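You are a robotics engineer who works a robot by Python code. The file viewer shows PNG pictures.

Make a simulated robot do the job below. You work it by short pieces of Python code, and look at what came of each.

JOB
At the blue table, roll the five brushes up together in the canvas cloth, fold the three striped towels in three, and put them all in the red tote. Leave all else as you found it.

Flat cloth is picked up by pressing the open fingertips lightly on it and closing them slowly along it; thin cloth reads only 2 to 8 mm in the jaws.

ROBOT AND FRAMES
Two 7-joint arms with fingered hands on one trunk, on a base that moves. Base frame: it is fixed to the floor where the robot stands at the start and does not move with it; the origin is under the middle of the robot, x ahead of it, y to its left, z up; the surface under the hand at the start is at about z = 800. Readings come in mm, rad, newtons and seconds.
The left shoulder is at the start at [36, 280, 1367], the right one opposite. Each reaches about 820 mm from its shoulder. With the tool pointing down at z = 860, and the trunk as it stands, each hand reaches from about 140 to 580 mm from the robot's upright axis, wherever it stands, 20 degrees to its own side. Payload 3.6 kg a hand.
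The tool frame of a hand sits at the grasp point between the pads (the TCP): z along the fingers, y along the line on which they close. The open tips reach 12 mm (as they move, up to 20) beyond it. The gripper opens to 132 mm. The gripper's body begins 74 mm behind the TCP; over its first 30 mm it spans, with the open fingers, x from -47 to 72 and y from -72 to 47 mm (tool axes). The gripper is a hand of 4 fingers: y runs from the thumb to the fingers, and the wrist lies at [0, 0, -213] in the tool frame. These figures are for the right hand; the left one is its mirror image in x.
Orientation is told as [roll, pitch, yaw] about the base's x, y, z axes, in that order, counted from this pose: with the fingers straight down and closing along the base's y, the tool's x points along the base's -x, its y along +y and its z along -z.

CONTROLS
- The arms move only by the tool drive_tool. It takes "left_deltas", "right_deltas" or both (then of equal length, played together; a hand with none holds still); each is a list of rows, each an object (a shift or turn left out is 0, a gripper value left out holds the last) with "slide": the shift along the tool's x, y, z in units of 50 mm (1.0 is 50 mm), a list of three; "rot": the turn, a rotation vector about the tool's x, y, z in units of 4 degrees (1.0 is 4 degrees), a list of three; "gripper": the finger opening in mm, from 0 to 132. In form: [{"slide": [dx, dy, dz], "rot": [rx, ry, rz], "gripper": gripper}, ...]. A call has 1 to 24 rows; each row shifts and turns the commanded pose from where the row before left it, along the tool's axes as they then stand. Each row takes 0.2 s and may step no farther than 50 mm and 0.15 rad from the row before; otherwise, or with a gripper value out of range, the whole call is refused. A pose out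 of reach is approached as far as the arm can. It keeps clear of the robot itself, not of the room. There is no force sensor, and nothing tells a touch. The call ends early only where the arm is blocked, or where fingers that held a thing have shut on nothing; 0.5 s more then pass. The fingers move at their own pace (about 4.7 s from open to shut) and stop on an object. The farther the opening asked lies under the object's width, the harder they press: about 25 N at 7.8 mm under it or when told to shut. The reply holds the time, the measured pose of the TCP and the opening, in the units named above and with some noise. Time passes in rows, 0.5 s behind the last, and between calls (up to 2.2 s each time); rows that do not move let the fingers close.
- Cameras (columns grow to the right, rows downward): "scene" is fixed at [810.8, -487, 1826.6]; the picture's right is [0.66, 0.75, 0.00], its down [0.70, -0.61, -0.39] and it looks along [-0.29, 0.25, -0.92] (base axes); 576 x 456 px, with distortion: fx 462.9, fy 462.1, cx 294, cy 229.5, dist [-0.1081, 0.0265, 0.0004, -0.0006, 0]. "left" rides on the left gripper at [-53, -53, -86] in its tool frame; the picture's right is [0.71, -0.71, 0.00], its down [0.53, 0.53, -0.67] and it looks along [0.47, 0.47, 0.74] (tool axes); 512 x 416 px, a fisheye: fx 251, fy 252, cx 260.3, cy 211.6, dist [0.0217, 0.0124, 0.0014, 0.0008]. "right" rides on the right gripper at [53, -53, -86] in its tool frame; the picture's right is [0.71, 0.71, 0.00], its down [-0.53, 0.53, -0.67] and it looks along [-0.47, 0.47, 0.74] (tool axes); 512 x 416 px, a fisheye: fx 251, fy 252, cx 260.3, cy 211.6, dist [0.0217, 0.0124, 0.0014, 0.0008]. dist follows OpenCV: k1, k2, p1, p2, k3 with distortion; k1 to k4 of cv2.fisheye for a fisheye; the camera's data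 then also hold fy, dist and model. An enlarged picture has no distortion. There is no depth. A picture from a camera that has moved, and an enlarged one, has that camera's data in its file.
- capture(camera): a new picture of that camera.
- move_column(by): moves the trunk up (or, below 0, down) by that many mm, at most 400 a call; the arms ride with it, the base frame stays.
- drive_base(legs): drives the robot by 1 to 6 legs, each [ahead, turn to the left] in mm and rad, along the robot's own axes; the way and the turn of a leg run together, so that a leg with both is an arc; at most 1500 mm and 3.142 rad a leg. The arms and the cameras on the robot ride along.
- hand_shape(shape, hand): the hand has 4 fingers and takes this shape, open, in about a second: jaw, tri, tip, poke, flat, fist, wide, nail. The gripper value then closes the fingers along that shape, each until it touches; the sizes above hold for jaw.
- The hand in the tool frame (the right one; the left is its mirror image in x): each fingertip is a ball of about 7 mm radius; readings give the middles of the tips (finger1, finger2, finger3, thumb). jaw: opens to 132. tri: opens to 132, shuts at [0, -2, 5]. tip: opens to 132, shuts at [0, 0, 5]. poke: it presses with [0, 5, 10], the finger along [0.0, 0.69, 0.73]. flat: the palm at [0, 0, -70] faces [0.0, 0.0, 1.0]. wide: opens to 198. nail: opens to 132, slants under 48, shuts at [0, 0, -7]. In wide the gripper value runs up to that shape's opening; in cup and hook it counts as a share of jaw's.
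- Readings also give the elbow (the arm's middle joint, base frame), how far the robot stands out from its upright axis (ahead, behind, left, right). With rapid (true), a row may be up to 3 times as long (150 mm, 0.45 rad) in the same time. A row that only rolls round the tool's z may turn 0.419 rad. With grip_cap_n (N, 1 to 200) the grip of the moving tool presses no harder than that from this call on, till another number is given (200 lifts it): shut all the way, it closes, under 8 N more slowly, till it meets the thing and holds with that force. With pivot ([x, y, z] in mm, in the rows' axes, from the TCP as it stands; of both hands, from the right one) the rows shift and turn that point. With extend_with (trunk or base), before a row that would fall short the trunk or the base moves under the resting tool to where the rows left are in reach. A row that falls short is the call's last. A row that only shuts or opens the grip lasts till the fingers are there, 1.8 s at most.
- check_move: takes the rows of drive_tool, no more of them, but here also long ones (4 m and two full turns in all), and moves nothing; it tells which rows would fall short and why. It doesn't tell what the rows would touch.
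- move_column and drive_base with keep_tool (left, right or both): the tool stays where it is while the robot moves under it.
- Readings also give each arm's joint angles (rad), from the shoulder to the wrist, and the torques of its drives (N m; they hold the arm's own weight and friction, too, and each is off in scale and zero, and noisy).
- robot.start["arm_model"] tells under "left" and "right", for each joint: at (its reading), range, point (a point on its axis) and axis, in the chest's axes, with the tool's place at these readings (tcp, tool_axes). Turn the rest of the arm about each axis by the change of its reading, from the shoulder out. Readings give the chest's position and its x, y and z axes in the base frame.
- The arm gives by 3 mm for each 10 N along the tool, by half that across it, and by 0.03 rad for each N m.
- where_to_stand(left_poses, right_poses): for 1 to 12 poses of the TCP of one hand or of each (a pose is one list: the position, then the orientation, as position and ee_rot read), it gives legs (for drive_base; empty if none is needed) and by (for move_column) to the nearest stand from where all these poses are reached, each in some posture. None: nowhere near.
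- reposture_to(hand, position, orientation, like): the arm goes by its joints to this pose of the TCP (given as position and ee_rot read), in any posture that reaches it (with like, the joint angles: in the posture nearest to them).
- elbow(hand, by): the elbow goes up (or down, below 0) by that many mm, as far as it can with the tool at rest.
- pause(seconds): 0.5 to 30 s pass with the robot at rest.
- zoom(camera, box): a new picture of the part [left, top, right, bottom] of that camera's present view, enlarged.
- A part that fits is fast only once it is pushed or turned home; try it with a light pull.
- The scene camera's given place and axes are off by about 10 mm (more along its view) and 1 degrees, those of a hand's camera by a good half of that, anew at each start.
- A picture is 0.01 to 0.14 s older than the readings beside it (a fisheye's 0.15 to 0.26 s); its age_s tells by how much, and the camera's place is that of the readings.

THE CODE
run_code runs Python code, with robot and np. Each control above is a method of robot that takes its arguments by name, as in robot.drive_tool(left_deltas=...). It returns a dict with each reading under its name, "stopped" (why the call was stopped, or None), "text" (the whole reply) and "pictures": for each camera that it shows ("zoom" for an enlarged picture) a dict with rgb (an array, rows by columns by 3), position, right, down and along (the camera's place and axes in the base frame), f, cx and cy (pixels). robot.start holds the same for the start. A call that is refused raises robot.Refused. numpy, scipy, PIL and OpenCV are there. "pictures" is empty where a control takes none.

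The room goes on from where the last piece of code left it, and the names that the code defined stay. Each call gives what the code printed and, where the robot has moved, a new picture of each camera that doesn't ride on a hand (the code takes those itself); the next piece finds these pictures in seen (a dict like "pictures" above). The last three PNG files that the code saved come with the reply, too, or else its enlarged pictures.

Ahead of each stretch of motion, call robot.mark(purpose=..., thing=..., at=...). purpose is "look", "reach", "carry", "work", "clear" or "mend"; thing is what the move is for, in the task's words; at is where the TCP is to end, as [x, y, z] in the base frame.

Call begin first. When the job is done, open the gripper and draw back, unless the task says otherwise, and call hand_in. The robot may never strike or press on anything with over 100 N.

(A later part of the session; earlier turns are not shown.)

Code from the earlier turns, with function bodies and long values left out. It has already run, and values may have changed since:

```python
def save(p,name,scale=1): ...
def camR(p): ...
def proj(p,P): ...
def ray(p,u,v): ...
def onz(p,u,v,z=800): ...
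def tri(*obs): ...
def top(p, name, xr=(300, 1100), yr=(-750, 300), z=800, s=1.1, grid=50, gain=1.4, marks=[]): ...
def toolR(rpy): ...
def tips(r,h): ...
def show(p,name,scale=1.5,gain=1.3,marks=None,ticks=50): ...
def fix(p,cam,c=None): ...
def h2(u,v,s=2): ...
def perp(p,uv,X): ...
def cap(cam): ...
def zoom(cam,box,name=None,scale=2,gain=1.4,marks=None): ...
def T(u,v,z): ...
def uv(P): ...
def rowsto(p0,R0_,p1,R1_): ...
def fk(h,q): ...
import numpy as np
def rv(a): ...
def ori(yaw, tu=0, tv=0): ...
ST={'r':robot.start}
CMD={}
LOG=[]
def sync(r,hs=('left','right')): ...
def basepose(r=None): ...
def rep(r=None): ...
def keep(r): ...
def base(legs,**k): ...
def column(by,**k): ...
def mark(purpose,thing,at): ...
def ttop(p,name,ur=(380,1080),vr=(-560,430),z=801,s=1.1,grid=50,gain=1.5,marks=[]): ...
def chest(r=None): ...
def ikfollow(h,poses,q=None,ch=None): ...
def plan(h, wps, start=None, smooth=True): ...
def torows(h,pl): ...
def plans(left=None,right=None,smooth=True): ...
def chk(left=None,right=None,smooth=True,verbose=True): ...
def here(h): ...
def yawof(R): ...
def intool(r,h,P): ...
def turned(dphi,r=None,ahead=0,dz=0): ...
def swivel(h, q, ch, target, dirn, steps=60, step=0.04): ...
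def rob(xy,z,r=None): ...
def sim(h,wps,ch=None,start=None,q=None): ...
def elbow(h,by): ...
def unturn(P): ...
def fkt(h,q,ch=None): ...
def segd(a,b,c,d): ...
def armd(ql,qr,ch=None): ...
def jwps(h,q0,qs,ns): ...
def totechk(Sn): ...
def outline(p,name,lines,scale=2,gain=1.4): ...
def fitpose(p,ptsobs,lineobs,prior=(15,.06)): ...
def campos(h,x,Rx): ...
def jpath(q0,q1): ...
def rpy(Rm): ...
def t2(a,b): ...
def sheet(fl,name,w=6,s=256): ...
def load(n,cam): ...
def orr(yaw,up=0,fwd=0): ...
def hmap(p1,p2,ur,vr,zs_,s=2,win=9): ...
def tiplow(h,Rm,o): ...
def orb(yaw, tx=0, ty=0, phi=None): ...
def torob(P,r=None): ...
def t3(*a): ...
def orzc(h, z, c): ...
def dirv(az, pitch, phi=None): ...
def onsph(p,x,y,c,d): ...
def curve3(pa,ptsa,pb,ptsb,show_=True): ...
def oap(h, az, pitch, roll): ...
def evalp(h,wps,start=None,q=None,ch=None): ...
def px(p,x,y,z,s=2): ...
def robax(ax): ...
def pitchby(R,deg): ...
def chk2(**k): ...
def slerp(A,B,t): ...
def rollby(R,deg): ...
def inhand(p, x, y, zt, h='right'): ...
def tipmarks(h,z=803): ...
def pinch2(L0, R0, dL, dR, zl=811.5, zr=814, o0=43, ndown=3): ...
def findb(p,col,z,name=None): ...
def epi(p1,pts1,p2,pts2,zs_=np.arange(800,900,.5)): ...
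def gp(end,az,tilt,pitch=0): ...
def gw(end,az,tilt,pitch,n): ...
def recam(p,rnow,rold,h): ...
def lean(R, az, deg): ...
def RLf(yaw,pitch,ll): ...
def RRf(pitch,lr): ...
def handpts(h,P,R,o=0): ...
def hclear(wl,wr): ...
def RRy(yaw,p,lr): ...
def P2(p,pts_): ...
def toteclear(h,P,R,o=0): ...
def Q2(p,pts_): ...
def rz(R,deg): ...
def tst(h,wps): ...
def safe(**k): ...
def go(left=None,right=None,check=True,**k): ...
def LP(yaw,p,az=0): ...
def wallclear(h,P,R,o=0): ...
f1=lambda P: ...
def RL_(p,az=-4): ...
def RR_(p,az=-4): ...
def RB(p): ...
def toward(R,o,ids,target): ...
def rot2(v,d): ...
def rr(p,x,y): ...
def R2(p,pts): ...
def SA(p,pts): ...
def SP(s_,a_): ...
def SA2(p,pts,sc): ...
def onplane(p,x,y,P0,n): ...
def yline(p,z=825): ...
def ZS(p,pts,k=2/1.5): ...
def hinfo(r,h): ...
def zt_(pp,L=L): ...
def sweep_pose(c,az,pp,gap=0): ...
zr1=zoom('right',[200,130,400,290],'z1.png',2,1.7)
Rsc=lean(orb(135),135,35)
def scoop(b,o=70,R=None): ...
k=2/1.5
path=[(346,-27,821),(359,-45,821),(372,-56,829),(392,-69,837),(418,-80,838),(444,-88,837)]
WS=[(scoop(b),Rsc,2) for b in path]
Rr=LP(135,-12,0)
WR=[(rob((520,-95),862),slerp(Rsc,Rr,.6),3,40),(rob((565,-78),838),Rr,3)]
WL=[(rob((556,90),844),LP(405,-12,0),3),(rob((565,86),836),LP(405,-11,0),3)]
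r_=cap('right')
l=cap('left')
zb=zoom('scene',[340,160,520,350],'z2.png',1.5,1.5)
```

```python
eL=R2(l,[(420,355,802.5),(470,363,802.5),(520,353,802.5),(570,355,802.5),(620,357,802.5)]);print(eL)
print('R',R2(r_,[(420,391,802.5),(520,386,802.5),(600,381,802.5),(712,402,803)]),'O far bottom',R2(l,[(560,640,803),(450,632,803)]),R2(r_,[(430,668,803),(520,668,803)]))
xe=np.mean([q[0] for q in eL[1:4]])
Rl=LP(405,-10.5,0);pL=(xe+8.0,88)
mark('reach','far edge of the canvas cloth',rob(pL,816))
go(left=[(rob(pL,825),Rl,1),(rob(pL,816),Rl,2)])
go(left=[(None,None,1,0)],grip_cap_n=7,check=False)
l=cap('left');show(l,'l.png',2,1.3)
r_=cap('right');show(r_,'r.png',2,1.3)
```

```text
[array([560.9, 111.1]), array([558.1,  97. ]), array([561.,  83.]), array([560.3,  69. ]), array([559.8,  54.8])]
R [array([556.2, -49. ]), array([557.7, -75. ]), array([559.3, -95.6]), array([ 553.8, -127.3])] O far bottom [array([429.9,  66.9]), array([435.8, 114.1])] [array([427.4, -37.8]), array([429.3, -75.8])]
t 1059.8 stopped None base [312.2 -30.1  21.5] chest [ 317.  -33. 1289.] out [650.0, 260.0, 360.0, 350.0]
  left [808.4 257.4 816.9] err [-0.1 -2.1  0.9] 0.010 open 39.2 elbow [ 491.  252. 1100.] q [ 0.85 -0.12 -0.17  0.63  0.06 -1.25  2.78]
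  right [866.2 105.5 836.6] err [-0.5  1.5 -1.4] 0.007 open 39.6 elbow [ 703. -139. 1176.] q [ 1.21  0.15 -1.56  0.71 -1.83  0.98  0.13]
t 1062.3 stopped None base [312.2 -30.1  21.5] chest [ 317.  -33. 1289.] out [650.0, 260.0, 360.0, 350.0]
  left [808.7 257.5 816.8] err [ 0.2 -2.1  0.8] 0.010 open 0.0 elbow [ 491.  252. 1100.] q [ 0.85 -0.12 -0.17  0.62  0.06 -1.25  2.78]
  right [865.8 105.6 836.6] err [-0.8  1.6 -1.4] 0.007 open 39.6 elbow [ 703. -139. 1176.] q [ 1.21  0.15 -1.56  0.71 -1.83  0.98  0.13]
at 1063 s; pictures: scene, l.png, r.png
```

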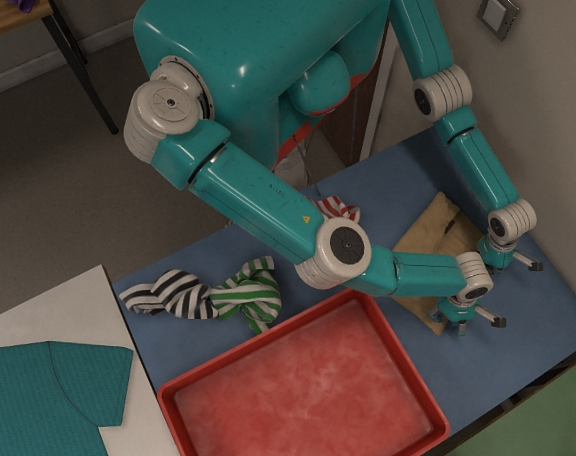

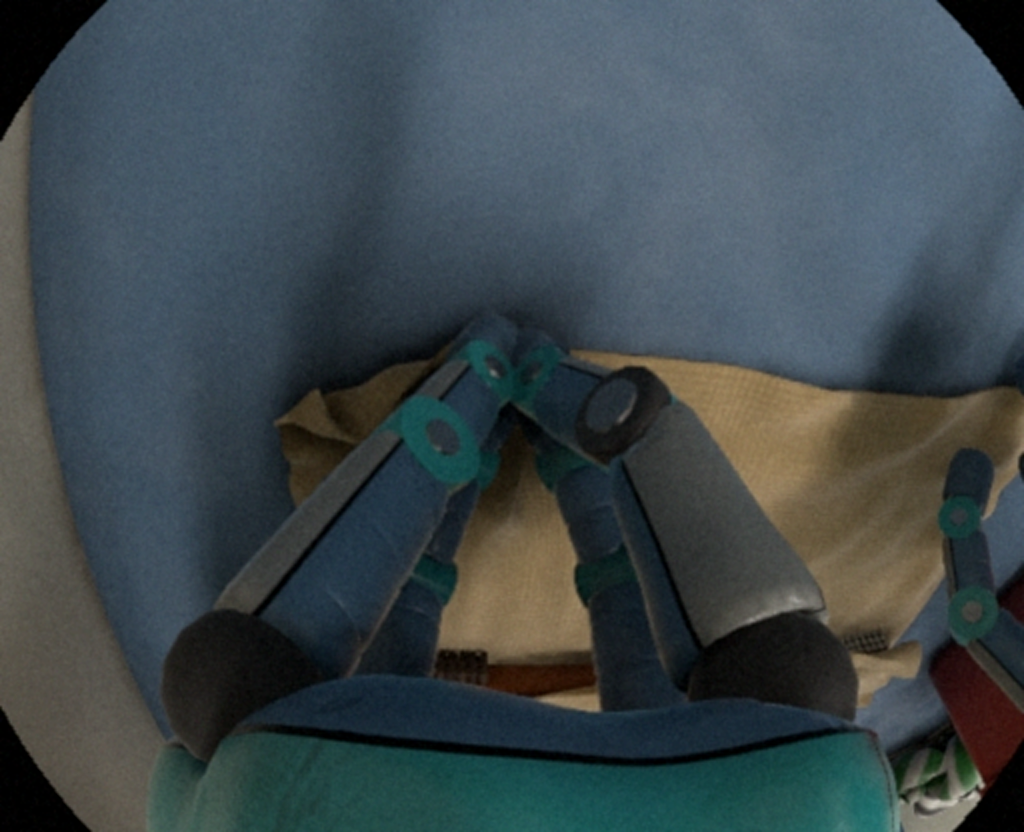

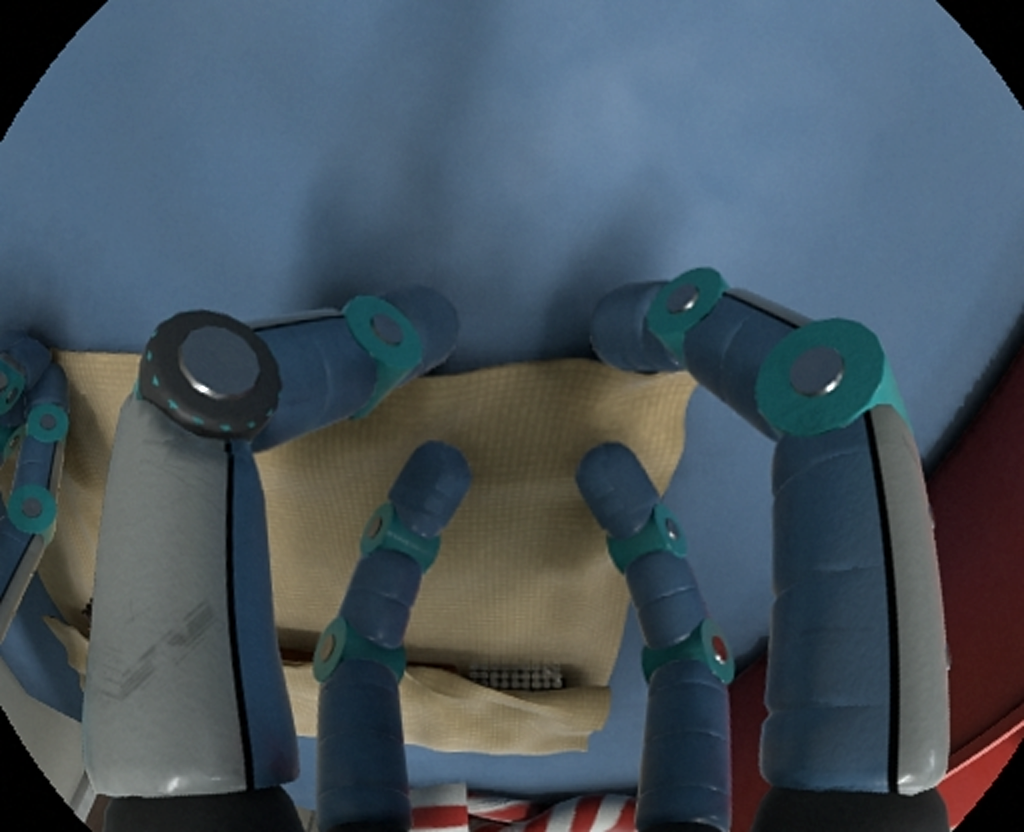

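```python
import inspect
r=ST['r']
for h in ('left','right'):
    print(h, torob(CMD[h][0]))
    try: print(hinfo(r,h))
    except Exception as e: print(e)
s_=cap('scene'); l_=cap('left'); r_=cap('right')
show(s_,'s.png',2,1.0); show(l_,'l.png',2,1.0); show(r_,'r.png',2,1.0)
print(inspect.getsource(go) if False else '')
```

```text
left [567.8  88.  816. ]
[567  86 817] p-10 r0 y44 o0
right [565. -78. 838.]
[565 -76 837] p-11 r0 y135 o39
at 1066 s; pictures: s.png, l.png, r.png
```

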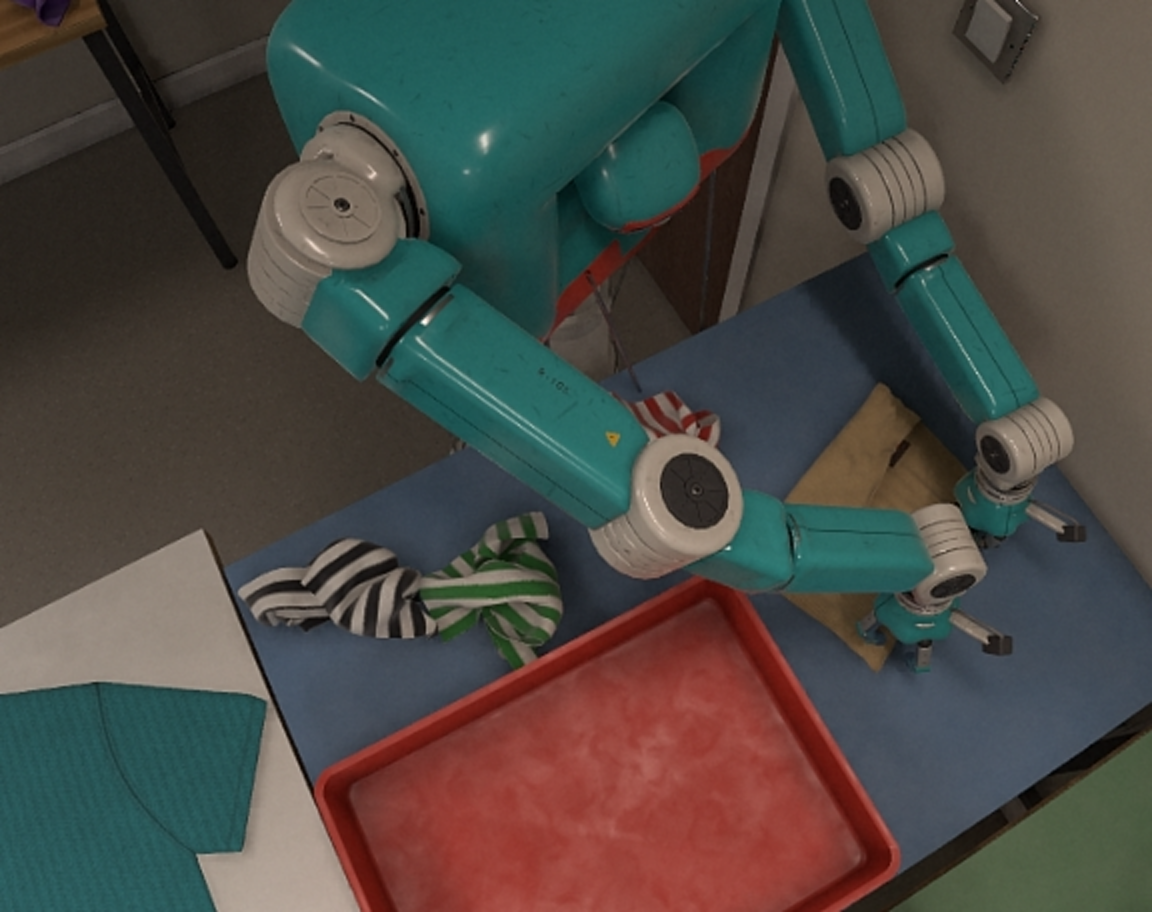

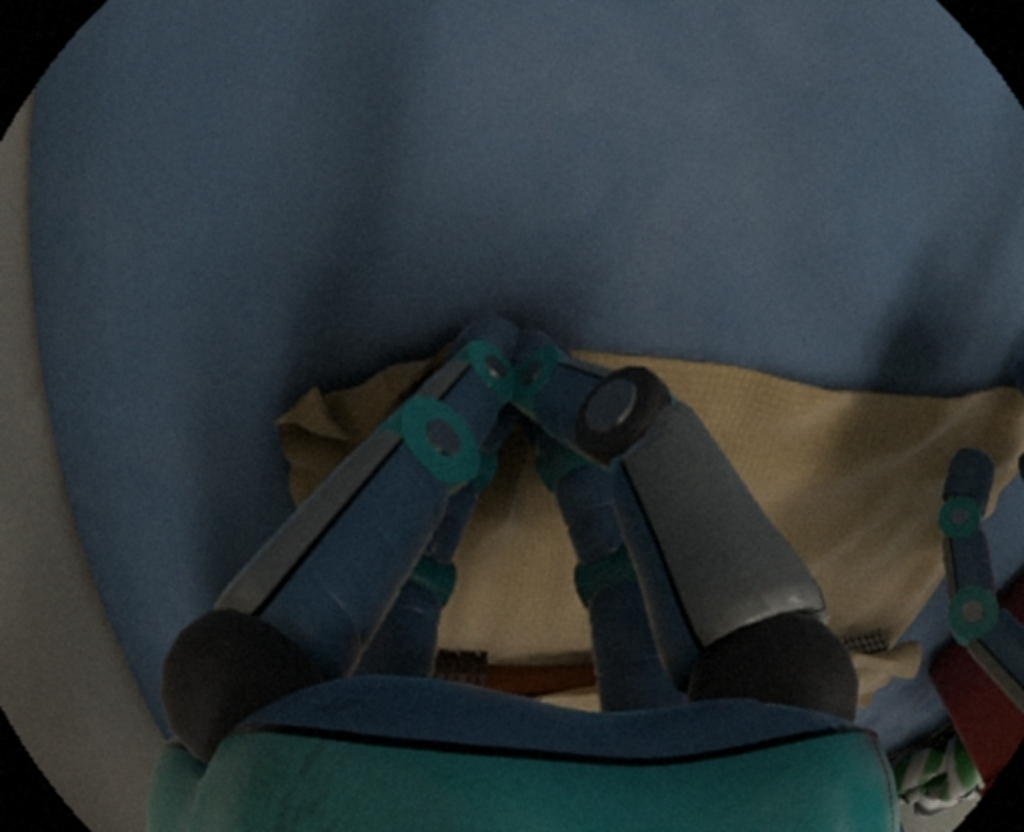

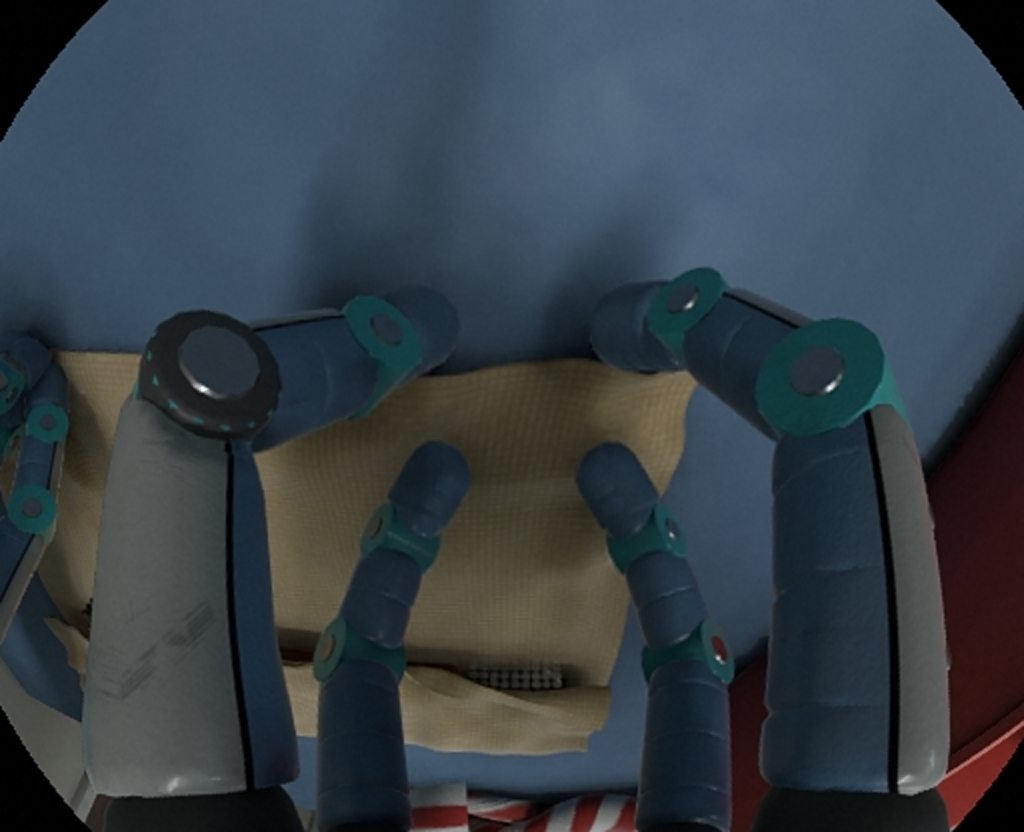

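```python
print(R2(r_,[(430,376,802.5),(470,372,802.5),(520,363,802.5),(595,358,802.5),(693,375,802.5),(685,450,802.5),(615,680,802.5),(470,668,808),(565,668,808),(300,650,808),(610,690,815),(590,750,805),(420,750,805)]))
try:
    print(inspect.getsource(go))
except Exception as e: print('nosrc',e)
print(LOG[-3:] if len(LOG) else None)
```

```text
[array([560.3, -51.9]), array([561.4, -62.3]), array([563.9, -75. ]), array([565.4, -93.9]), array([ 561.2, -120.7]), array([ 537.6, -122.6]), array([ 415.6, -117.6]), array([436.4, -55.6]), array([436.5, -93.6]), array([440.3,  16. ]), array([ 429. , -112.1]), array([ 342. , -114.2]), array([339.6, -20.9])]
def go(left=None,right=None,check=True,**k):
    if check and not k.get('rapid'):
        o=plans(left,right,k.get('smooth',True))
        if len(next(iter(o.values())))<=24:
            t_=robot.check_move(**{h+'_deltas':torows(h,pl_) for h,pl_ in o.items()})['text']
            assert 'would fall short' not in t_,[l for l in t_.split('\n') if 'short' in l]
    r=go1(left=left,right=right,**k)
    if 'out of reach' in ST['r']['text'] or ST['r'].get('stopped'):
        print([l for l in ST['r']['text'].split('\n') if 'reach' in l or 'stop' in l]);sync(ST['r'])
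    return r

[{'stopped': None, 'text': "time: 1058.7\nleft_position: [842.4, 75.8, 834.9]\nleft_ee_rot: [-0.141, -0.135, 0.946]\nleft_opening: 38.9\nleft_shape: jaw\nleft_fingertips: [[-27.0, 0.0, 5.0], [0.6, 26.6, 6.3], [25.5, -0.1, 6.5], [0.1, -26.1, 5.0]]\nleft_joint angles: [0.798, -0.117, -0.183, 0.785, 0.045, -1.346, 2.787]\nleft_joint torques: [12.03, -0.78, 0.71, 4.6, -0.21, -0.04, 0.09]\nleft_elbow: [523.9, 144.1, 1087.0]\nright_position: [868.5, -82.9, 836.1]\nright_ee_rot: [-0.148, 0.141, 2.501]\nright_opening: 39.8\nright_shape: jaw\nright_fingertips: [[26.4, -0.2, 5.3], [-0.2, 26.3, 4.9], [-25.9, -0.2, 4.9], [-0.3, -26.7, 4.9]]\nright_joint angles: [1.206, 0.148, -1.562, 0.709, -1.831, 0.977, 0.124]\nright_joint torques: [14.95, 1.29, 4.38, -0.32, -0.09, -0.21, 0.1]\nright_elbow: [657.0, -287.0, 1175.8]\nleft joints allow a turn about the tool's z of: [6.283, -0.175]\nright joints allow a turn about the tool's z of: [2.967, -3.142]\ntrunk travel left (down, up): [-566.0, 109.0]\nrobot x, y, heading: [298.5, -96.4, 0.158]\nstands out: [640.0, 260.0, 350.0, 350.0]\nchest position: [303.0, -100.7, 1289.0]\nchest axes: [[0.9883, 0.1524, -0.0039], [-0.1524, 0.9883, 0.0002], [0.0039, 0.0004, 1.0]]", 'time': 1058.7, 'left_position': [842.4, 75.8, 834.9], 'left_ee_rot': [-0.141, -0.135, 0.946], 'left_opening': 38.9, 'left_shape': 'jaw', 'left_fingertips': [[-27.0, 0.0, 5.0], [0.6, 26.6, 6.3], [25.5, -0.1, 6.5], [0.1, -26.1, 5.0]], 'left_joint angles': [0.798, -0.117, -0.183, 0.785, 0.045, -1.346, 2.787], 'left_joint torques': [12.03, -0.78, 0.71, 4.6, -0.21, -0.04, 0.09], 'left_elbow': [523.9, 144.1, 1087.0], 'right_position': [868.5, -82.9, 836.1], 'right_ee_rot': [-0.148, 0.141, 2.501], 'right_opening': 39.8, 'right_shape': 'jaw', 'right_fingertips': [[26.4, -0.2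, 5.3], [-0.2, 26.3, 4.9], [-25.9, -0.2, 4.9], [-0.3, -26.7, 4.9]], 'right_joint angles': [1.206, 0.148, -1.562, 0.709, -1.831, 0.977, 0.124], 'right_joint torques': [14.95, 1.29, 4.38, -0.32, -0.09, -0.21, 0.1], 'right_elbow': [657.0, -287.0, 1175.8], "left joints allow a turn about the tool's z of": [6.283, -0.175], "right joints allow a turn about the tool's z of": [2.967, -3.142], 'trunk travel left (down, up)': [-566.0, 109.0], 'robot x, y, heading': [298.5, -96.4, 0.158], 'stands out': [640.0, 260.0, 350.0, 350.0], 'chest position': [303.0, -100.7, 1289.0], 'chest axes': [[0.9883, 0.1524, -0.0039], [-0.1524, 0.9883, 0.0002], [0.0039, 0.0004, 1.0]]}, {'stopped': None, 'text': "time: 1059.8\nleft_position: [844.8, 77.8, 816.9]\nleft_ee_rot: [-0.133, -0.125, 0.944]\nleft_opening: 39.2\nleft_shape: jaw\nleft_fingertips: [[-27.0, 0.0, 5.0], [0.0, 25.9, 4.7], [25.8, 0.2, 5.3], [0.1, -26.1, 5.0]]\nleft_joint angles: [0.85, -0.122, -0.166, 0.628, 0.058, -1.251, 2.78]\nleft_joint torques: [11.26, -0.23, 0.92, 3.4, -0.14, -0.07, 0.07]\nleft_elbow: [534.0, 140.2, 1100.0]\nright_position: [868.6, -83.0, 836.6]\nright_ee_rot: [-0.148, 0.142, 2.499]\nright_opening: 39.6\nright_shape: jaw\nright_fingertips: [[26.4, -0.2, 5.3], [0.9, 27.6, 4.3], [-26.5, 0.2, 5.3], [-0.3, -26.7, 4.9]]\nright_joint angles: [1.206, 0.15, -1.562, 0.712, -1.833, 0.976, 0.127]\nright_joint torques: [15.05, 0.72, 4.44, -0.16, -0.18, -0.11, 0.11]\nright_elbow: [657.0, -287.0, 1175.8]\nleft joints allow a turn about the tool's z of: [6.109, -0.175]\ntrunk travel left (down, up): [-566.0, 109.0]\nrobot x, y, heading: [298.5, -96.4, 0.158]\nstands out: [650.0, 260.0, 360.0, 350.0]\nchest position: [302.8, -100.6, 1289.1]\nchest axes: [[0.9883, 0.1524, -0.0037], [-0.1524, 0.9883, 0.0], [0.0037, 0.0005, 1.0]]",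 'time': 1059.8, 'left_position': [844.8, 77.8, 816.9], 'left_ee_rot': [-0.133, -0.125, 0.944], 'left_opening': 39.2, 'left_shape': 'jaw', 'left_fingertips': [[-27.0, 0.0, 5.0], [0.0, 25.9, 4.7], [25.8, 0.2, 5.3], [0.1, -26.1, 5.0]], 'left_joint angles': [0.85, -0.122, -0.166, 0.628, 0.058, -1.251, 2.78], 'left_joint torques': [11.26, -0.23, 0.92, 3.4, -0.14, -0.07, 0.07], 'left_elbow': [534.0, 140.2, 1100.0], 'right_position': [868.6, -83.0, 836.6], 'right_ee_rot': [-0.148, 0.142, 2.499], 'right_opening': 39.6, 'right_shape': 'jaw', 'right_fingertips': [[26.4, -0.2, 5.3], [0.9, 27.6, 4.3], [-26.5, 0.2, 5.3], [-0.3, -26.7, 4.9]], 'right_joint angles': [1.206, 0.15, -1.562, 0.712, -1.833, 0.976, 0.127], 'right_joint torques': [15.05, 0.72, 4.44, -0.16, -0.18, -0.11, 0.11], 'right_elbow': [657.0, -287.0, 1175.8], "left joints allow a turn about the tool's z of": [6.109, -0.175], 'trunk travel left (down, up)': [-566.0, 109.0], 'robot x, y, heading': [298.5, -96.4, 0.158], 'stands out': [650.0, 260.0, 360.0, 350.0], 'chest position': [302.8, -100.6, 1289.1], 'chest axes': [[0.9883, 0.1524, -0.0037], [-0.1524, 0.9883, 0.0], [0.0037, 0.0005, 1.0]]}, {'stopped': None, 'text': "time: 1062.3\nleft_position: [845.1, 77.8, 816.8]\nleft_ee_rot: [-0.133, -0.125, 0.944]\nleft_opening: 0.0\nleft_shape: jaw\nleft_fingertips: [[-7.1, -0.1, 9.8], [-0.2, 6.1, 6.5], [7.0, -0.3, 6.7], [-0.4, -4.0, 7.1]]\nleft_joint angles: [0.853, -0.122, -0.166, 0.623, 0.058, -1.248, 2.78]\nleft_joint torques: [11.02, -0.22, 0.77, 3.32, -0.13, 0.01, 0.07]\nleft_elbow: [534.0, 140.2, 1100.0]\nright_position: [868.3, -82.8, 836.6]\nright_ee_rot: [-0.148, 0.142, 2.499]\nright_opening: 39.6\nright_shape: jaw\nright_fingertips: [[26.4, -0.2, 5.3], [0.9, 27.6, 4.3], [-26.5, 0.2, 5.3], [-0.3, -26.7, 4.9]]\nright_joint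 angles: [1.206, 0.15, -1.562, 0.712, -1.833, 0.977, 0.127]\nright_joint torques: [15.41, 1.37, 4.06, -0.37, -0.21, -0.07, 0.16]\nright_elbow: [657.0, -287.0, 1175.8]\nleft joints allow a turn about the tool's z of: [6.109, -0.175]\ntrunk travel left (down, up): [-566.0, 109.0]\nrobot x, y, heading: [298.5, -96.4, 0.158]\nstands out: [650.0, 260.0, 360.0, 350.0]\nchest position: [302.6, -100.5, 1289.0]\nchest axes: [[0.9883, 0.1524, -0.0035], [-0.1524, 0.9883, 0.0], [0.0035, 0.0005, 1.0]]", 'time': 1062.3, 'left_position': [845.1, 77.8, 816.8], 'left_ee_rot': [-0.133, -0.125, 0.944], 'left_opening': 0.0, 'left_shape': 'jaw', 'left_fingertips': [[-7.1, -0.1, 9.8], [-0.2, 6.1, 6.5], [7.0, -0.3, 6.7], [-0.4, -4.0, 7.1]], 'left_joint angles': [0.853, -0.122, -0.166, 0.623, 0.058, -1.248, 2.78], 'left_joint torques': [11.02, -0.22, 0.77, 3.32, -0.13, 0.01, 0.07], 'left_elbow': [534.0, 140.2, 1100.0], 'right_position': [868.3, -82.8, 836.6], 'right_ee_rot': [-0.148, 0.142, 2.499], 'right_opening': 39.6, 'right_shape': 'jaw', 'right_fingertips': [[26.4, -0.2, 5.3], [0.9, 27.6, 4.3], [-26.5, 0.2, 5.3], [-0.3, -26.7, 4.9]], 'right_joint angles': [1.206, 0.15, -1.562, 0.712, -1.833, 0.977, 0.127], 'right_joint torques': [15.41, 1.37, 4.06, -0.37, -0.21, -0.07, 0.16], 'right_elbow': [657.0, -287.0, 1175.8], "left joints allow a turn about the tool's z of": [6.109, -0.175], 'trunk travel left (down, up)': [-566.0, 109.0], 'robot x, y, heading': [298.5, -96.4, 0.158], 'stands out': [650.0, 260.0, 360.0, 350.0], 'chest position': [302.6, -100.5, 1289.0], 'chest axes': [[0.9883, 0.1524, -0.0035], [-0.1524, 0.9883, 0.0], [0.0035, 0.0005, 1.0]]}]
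at 1066 s; pictures: none, as the robot has not moved
```

```python
Rr=LP(135,-10.5,0)
wr=[(rob((570,-78),817),Rr,3,40)]
print(tst('right',wr))
mark('reach','canvas cloth',rob((570,-78),817))
go(right=wr)
print(hinfo(ST['r'],'right'))
r_=cap('right'); show(r_,'r.png',2,1.0)
```

```text
right q [ 1.17 -0.   -1.52  0.38 -1.76  0.95 -0.1 ] elbow vmax -107 zmin 1160 rob [ 307. -203. 1160.] err 0.0 ['every row is in reach']
None
t 1068.9 stopped None base [312.2 -30.1  21.5] chest [ 316.  -33. 1289.] out [650.0, 260.0, 360.0, 350.0]
  left [808.3 257.5 816.9] err [-0.2 -2.   0.9] 0.009 open 0.0 elbow [ 492.  251. 1101.] q [ 0.85 -0.12 -0.17  0.62  0.06 -1.25  2.78]
  right [870.6 107.8 818.9] err [-0.7  1.9  1.9] 0.006 open 40.0 elbow [ 674. -108. 1162.] q [ 1.18  0.01 -1.52  0.4  -1.76  0.96 -0.08]
[570 -76 819] p-10 r0 y135 o40
at 1069 s; pictures: scene, r.png
```

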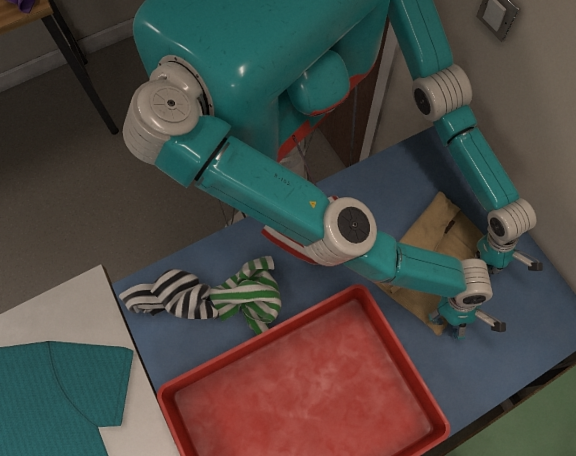

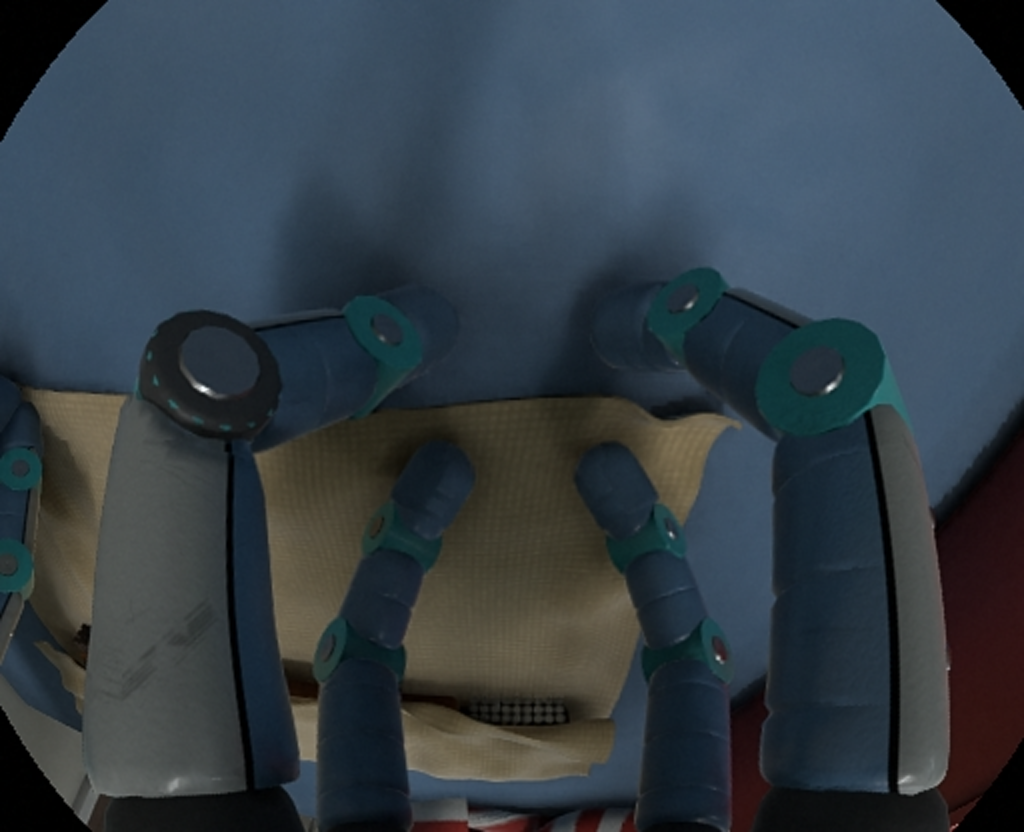

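```python
mark('work','canvas cloth',rob((570,-78),817))
RL=LP(405,-10.5,0)
go(left=[(rob((567.8,78),816),RL,7),(None,None,2)],right=[(rob((570,-78),817),Rr,7,0),(None,None,2)],smooth=False,check=False,grip_cap_n=7)
for h in ('left','right'): print(hinfo(ST['r'],h), tips(ST['r'],h) if False else '')
r_=cap('right'); l_=cap('left'); show(l_,'l.png',2,1.0); show(r_,'r.png',2,1.0)
```

```text
t 1071.5 stopped None base [312.2 -30.1  21.5] chest [ 316.  -33. 1289.] out [650.0, 260.0, 360.0, 350.0]
  left [811.3 248.6 816.6] err [-0.8 -1.6  0.6] 0.009 open 0.0 elbow [ 497.  246. 1107.] q [ 0.88 -0.14 -0.16  0.57  0.05 -1.23  2.8 ]
  right [870.9 107.9 818.5] err [-0.3  2.1  1.5] 0.004 open 0.0 elbow [ 674. -108. 1162.] q [ 1.18  0.   -1.52  0.4  -1.76  0.96 -0.08]
[566  77 817] p-10 r0 y44 o0 
[570 -76 818] p-10 r0 y135 o0
at 1072 s; pictures: scene, l.png, r.png
```

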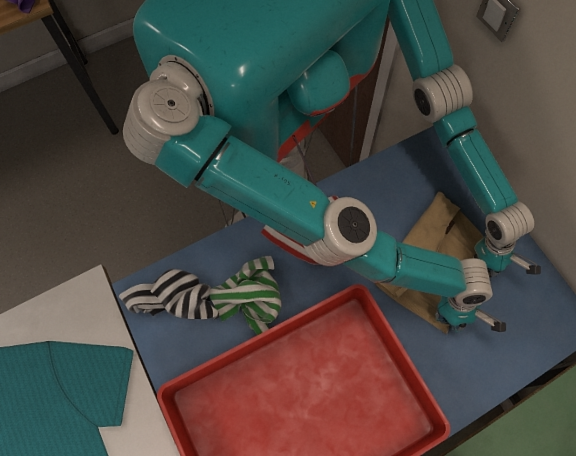

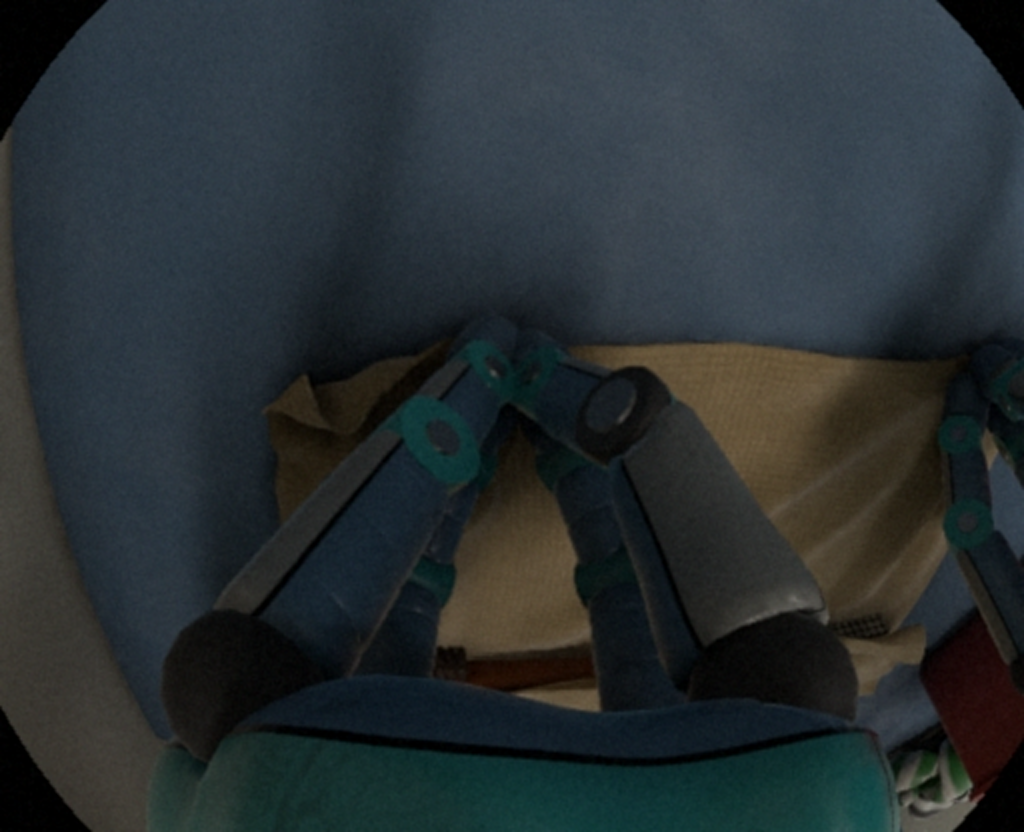

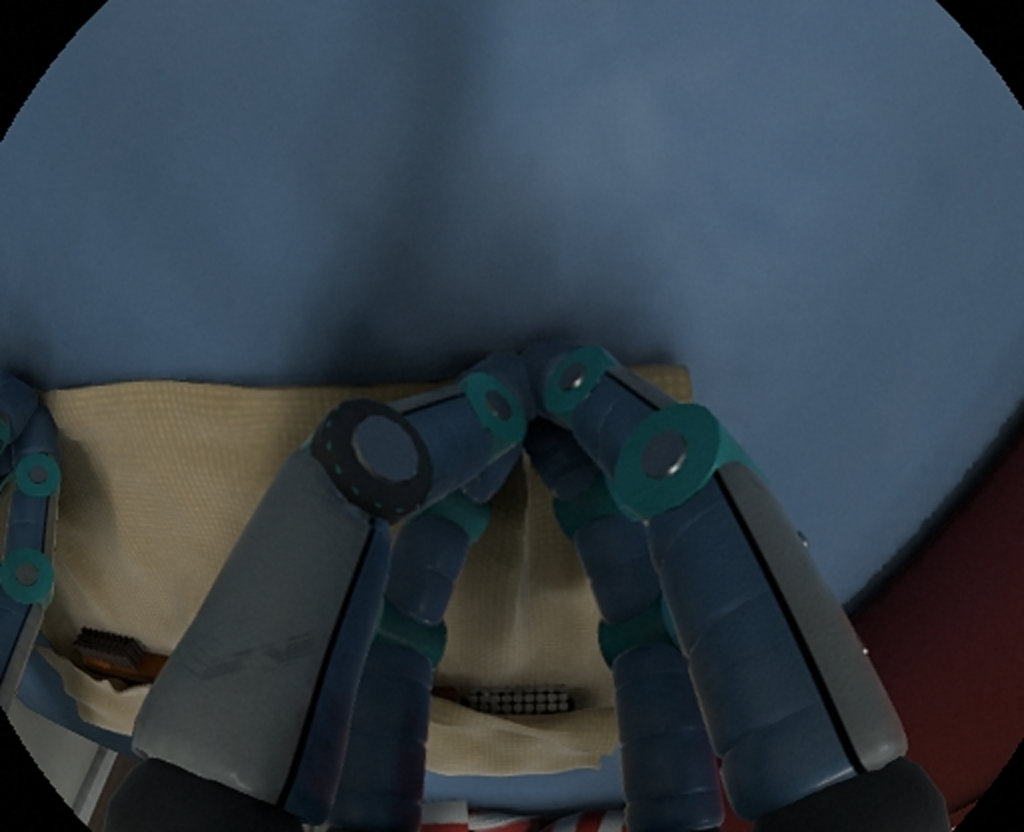

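```python
mark('work','canvas cloth',rob((556,0),848))
go(left=[(rob((554,80),847),LP(405,-16,0),4)],right=[(rob((557,-78),848),LP(135,-16,0),4)])
for h in ('left','right'): print(hinfo(ST['r'],h))
r_=cap('right'); l_=cap('left'); show(l_,'l.png',2,1.0); show(r_,'r.png',2,1.0)
zoom('scene',[360,170,530,340],'z.png',1,1.3)
```

```text
t 1073.4 stopped None base [312.2 -30.1  21.5] chest [ 317.  -33. 1289.] out [630.0, 260.0, 350.0, 350.0]
  left [798.  246.  845.9] err [-0.6 -1.  -1.1] 0.010 open 0.0 elbow [ 455.  246. 1061.] q [ 0.68 -0.13 -0.23  1.01 -0.03 -1.39  2.81]
  right [858.7 102.6 846.6] err [-0.5  1.5 -1.4] 0.007 open 0.0 elbow [ 719. -160. 1188.] q [ 1.23  0.24 -1.62  0.94 -1.94  0.96  0.34]
[553  79 846] p-15 r0 y43 o0
[557 -76 847] p-15 r0 y135 o0
at 1074 s; pictures: scene, l.png, r.png, z.png
```

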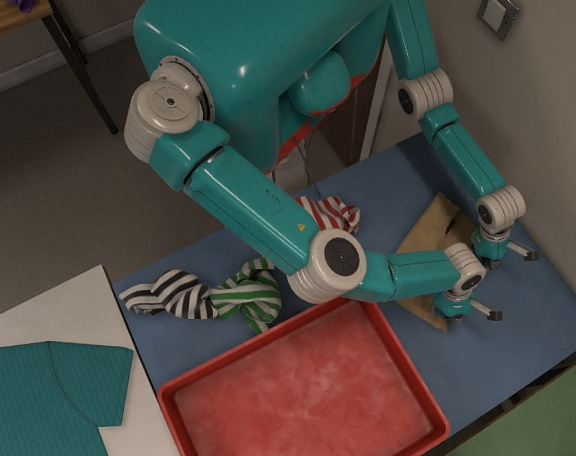

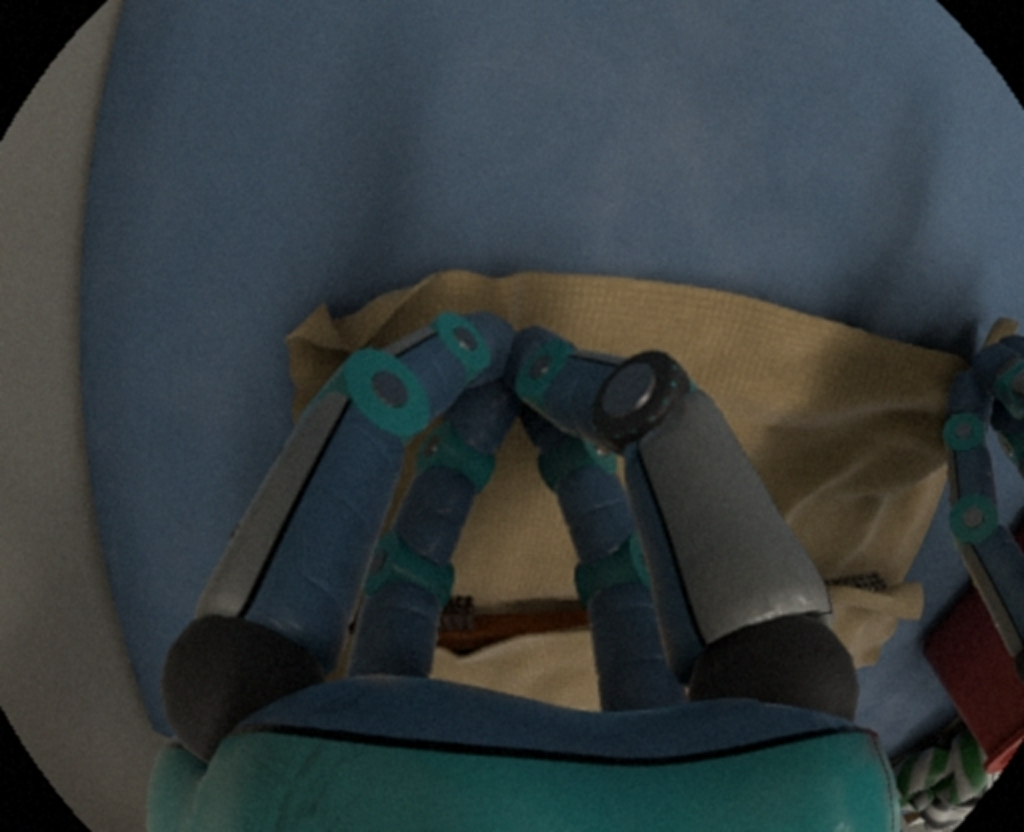

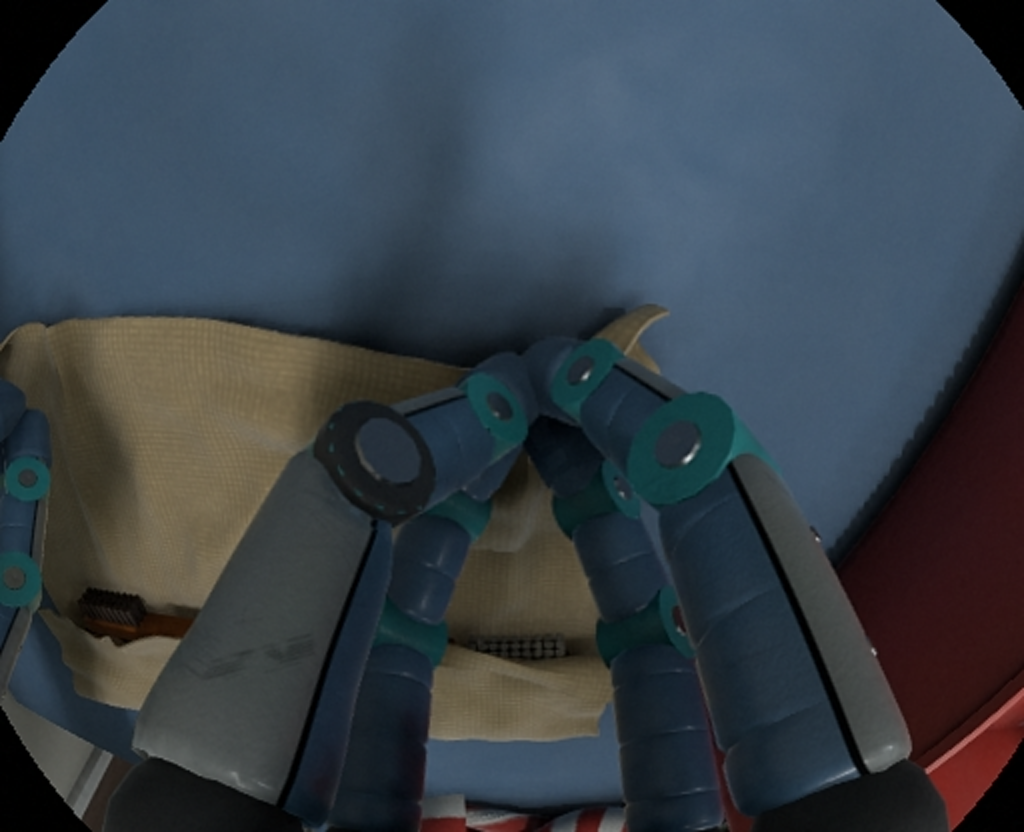

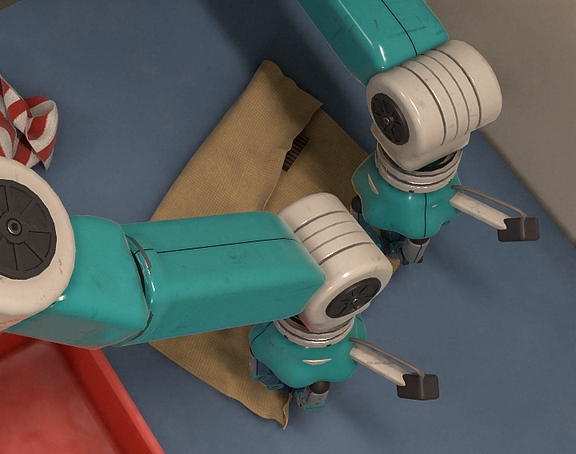

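```python
pts=[(288,340),(325,305),(340,315),(370,298),(410,283),(440,272),(470,271),(495,277),(525,272),(600,277),(700,288),(800,313),(295,400),(340,650)]
for p_,q_ in zip(pts,R2(l_,[(x,y,803) for x,y in pts])): print(p_,q_)
print(R2(l_,[(445,598,808),(470,598,808),(580,610,808)]))
print(R2(r_,[(85,590,808),(140,598,808),(190,612,808),(480,638,808),(560,638,808),(45,325,803),(5,345,803),(200,318,803),(38,610,803)]))
zoom('left',[120,100,320,260],'z.png',1,1.8)
```

```text
(288, 340) [556.  151.4]
(325, 305) [566.3 137. ]
(340, 315) [562.9 132.4]
(370, 298) [567.6 122.3]
(410, 283) [571.5 109.7]
(440, 272) [574.3 100.7]
(470, 271) [574.3  92.1]
(495, 277) [572.4  85. ]
(525, 272) [573.7  76.5]
(600, 277) [572.4  55. ]
(700, 288) [570.2  24.6]
(800, 313) [564.4 -10.9]
(295, 400) [535.4 152.9]
(340, 650) [409.2 164.1]
[array([453.6, 108.3]), array([454. ,  98.5]), array([446.7,  55.5])]
[array([450.3, 132.9]), array([452.5,  93.7]), array([448.9,  66.1]), array([449.2, -61. ]), array([449. , -91.2]), array([575.4,  91.4]), array([570.2, 120.7]), array([571.6,  18.9]), array([416. , 204.1])]
at 1074 s; pictures: z.png
```

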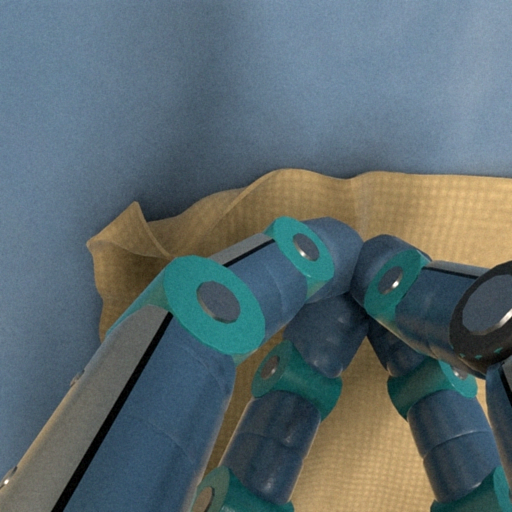

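```python
RL=LP(405,-10.5,0)
wl=[(rob((573,99),832),RL,7,42),(rob((575,99),814.6),RL,3,42)]
print(tst('left',wl))
mark('mend','canvas cloth',rob((575,99),814.6))
go(left=wl)
print(hinfo(ST['r'],'left'), ST['r']['left_fingertips'])
l_=cap('left'); show(l_,'l.png',2,1.3)
```

```text
left q [ 0.89 -0.11 -0.14  0.54  0.07 -1.2   2.76] elbow vmax 259 zmin 1067 rob [ 278.  199. 1109.] err 0.0 ['every row is in reach']
None
t 1076.1 stopped None base [312.2 -30.1  21.5] chest [ 317.  -33. 1289.] out [660.0, 260.0, 360.0, 350.0]
  left [811.4 270.7 816.4] err [ 0.2 -1.6  1.8] 0.010 open 41.9 elbow [ 497.  257. 1107.] q [ 0.88 -0.11 -0.14  0.57  0.06 -1.22  2.75]
  right [858.4 102.3 846.7] err [-0.8  1.2 -1.3] 0.009 open 0.0 elbow [ 719. -160. 1188.] q [ 1.23  0.24 -1.62  0.93 -1.94  0.96  0.33]
[575  97 816] p-10 r0 y43 o41 [[-27.9, 0.1, 4.6], [-0.6, 26.6, 5.2], [27.0, -0.5, 4.5], [-0.2, -28.1, 4.7]]
at 1076 s; pictures: scene, l.png
```

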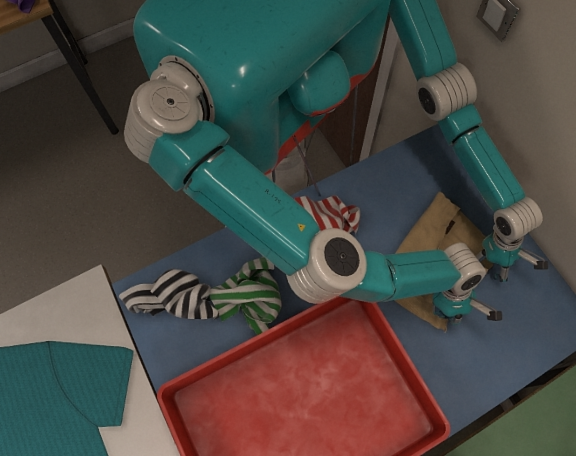

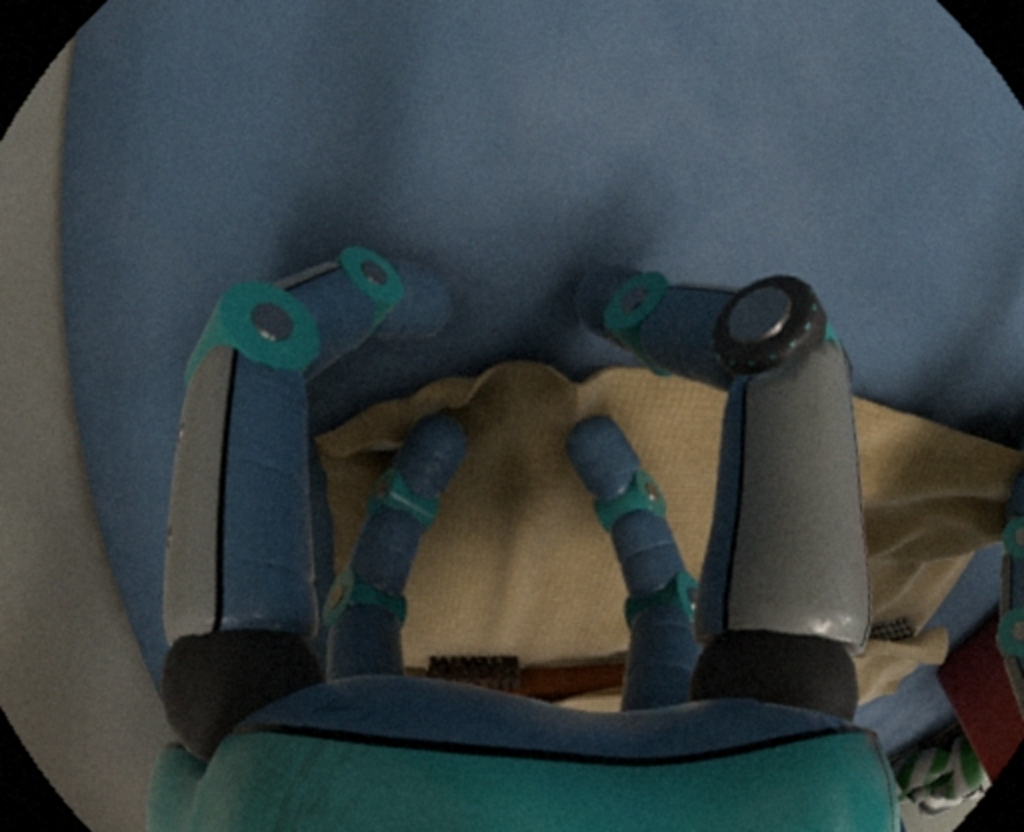

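```python
mark('work','canvas cloth',rob((556,97),847))
go(left=[(rob((574,99),813.8),RL,7,0),(None,None,3)],right=[(rob((557,-66),846),LP(135,-16,0),7),(None,None,3)],smooth=False,check=False,grip_cap_n=7)
print(ST['r']['left_fingertips'])
l0=cap('left'); show(l0,'l0.png',2,1.3)
go(left=[(rob((556,99),847),LP(405,-16,0),4)])
for h in ('left','right'): print(hinfo(ST['r'],h))
r_=cap('right'); l_=cap('left'); show(l_,'l.png',2,1.3); show(r_,'r.png',2,1.0)
```

```text
t 1078.3 stopped None base [312.2 -30.1  21.5] chest [ 317.  -33. 1289.] out [660.0, 260.0, 360.0, 340.0]
  left [811.9 270.6 816.7] err [ 1.7 -1.5  2.9] 0.010 open 0.0 elbow [ 497.  257. 1107.] q [ 0.88 -0.11 -0.14  0.57  0.06 -1.22  2.75]
  right [854.  114.2 845.2] err [-0.8  2.  -0.8] 0.009 open 0.0 elbow [ 712. -147. 1185.] q [ 1.23  0.19 -1.62  0.88 -1.93  0.96  0.32]
[[-4.7, 0.3, 9.3], [0.2, 6.7, 7.2], [10.8, 0.1, 6.2], [-0.7, -6.8, 7.2]]
t 1079.6 stopped None base [312.2 -30.1  21.5] chest [ 317.  -33. 1290.] out [630.0, 260.0, 350.0, 340.0]
  left [793.  263.9 845.7] err [-0.5 -1.5 -1.3] 0.013 open 0.0 elbow [ 449.  259. 1058.] q [ 0.66 -0.09 -0.24  1.04  0.02 -1.4   2.79]
  right [854.3 114.2 844.5] err [-0.5  2.  -1.5] 0.009 open 0.0 elbow [ 712. -147. 1185.] q [ 1.23  0.19 -1.62  0.88 -1.93  0.96  0.32]
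[555  98 846] p-15 r0 y43 o0
[557 -64 844] p-15 r0 y135 o0
at 1080 s; pictures: scene, l0.png, l.png, r.png
```

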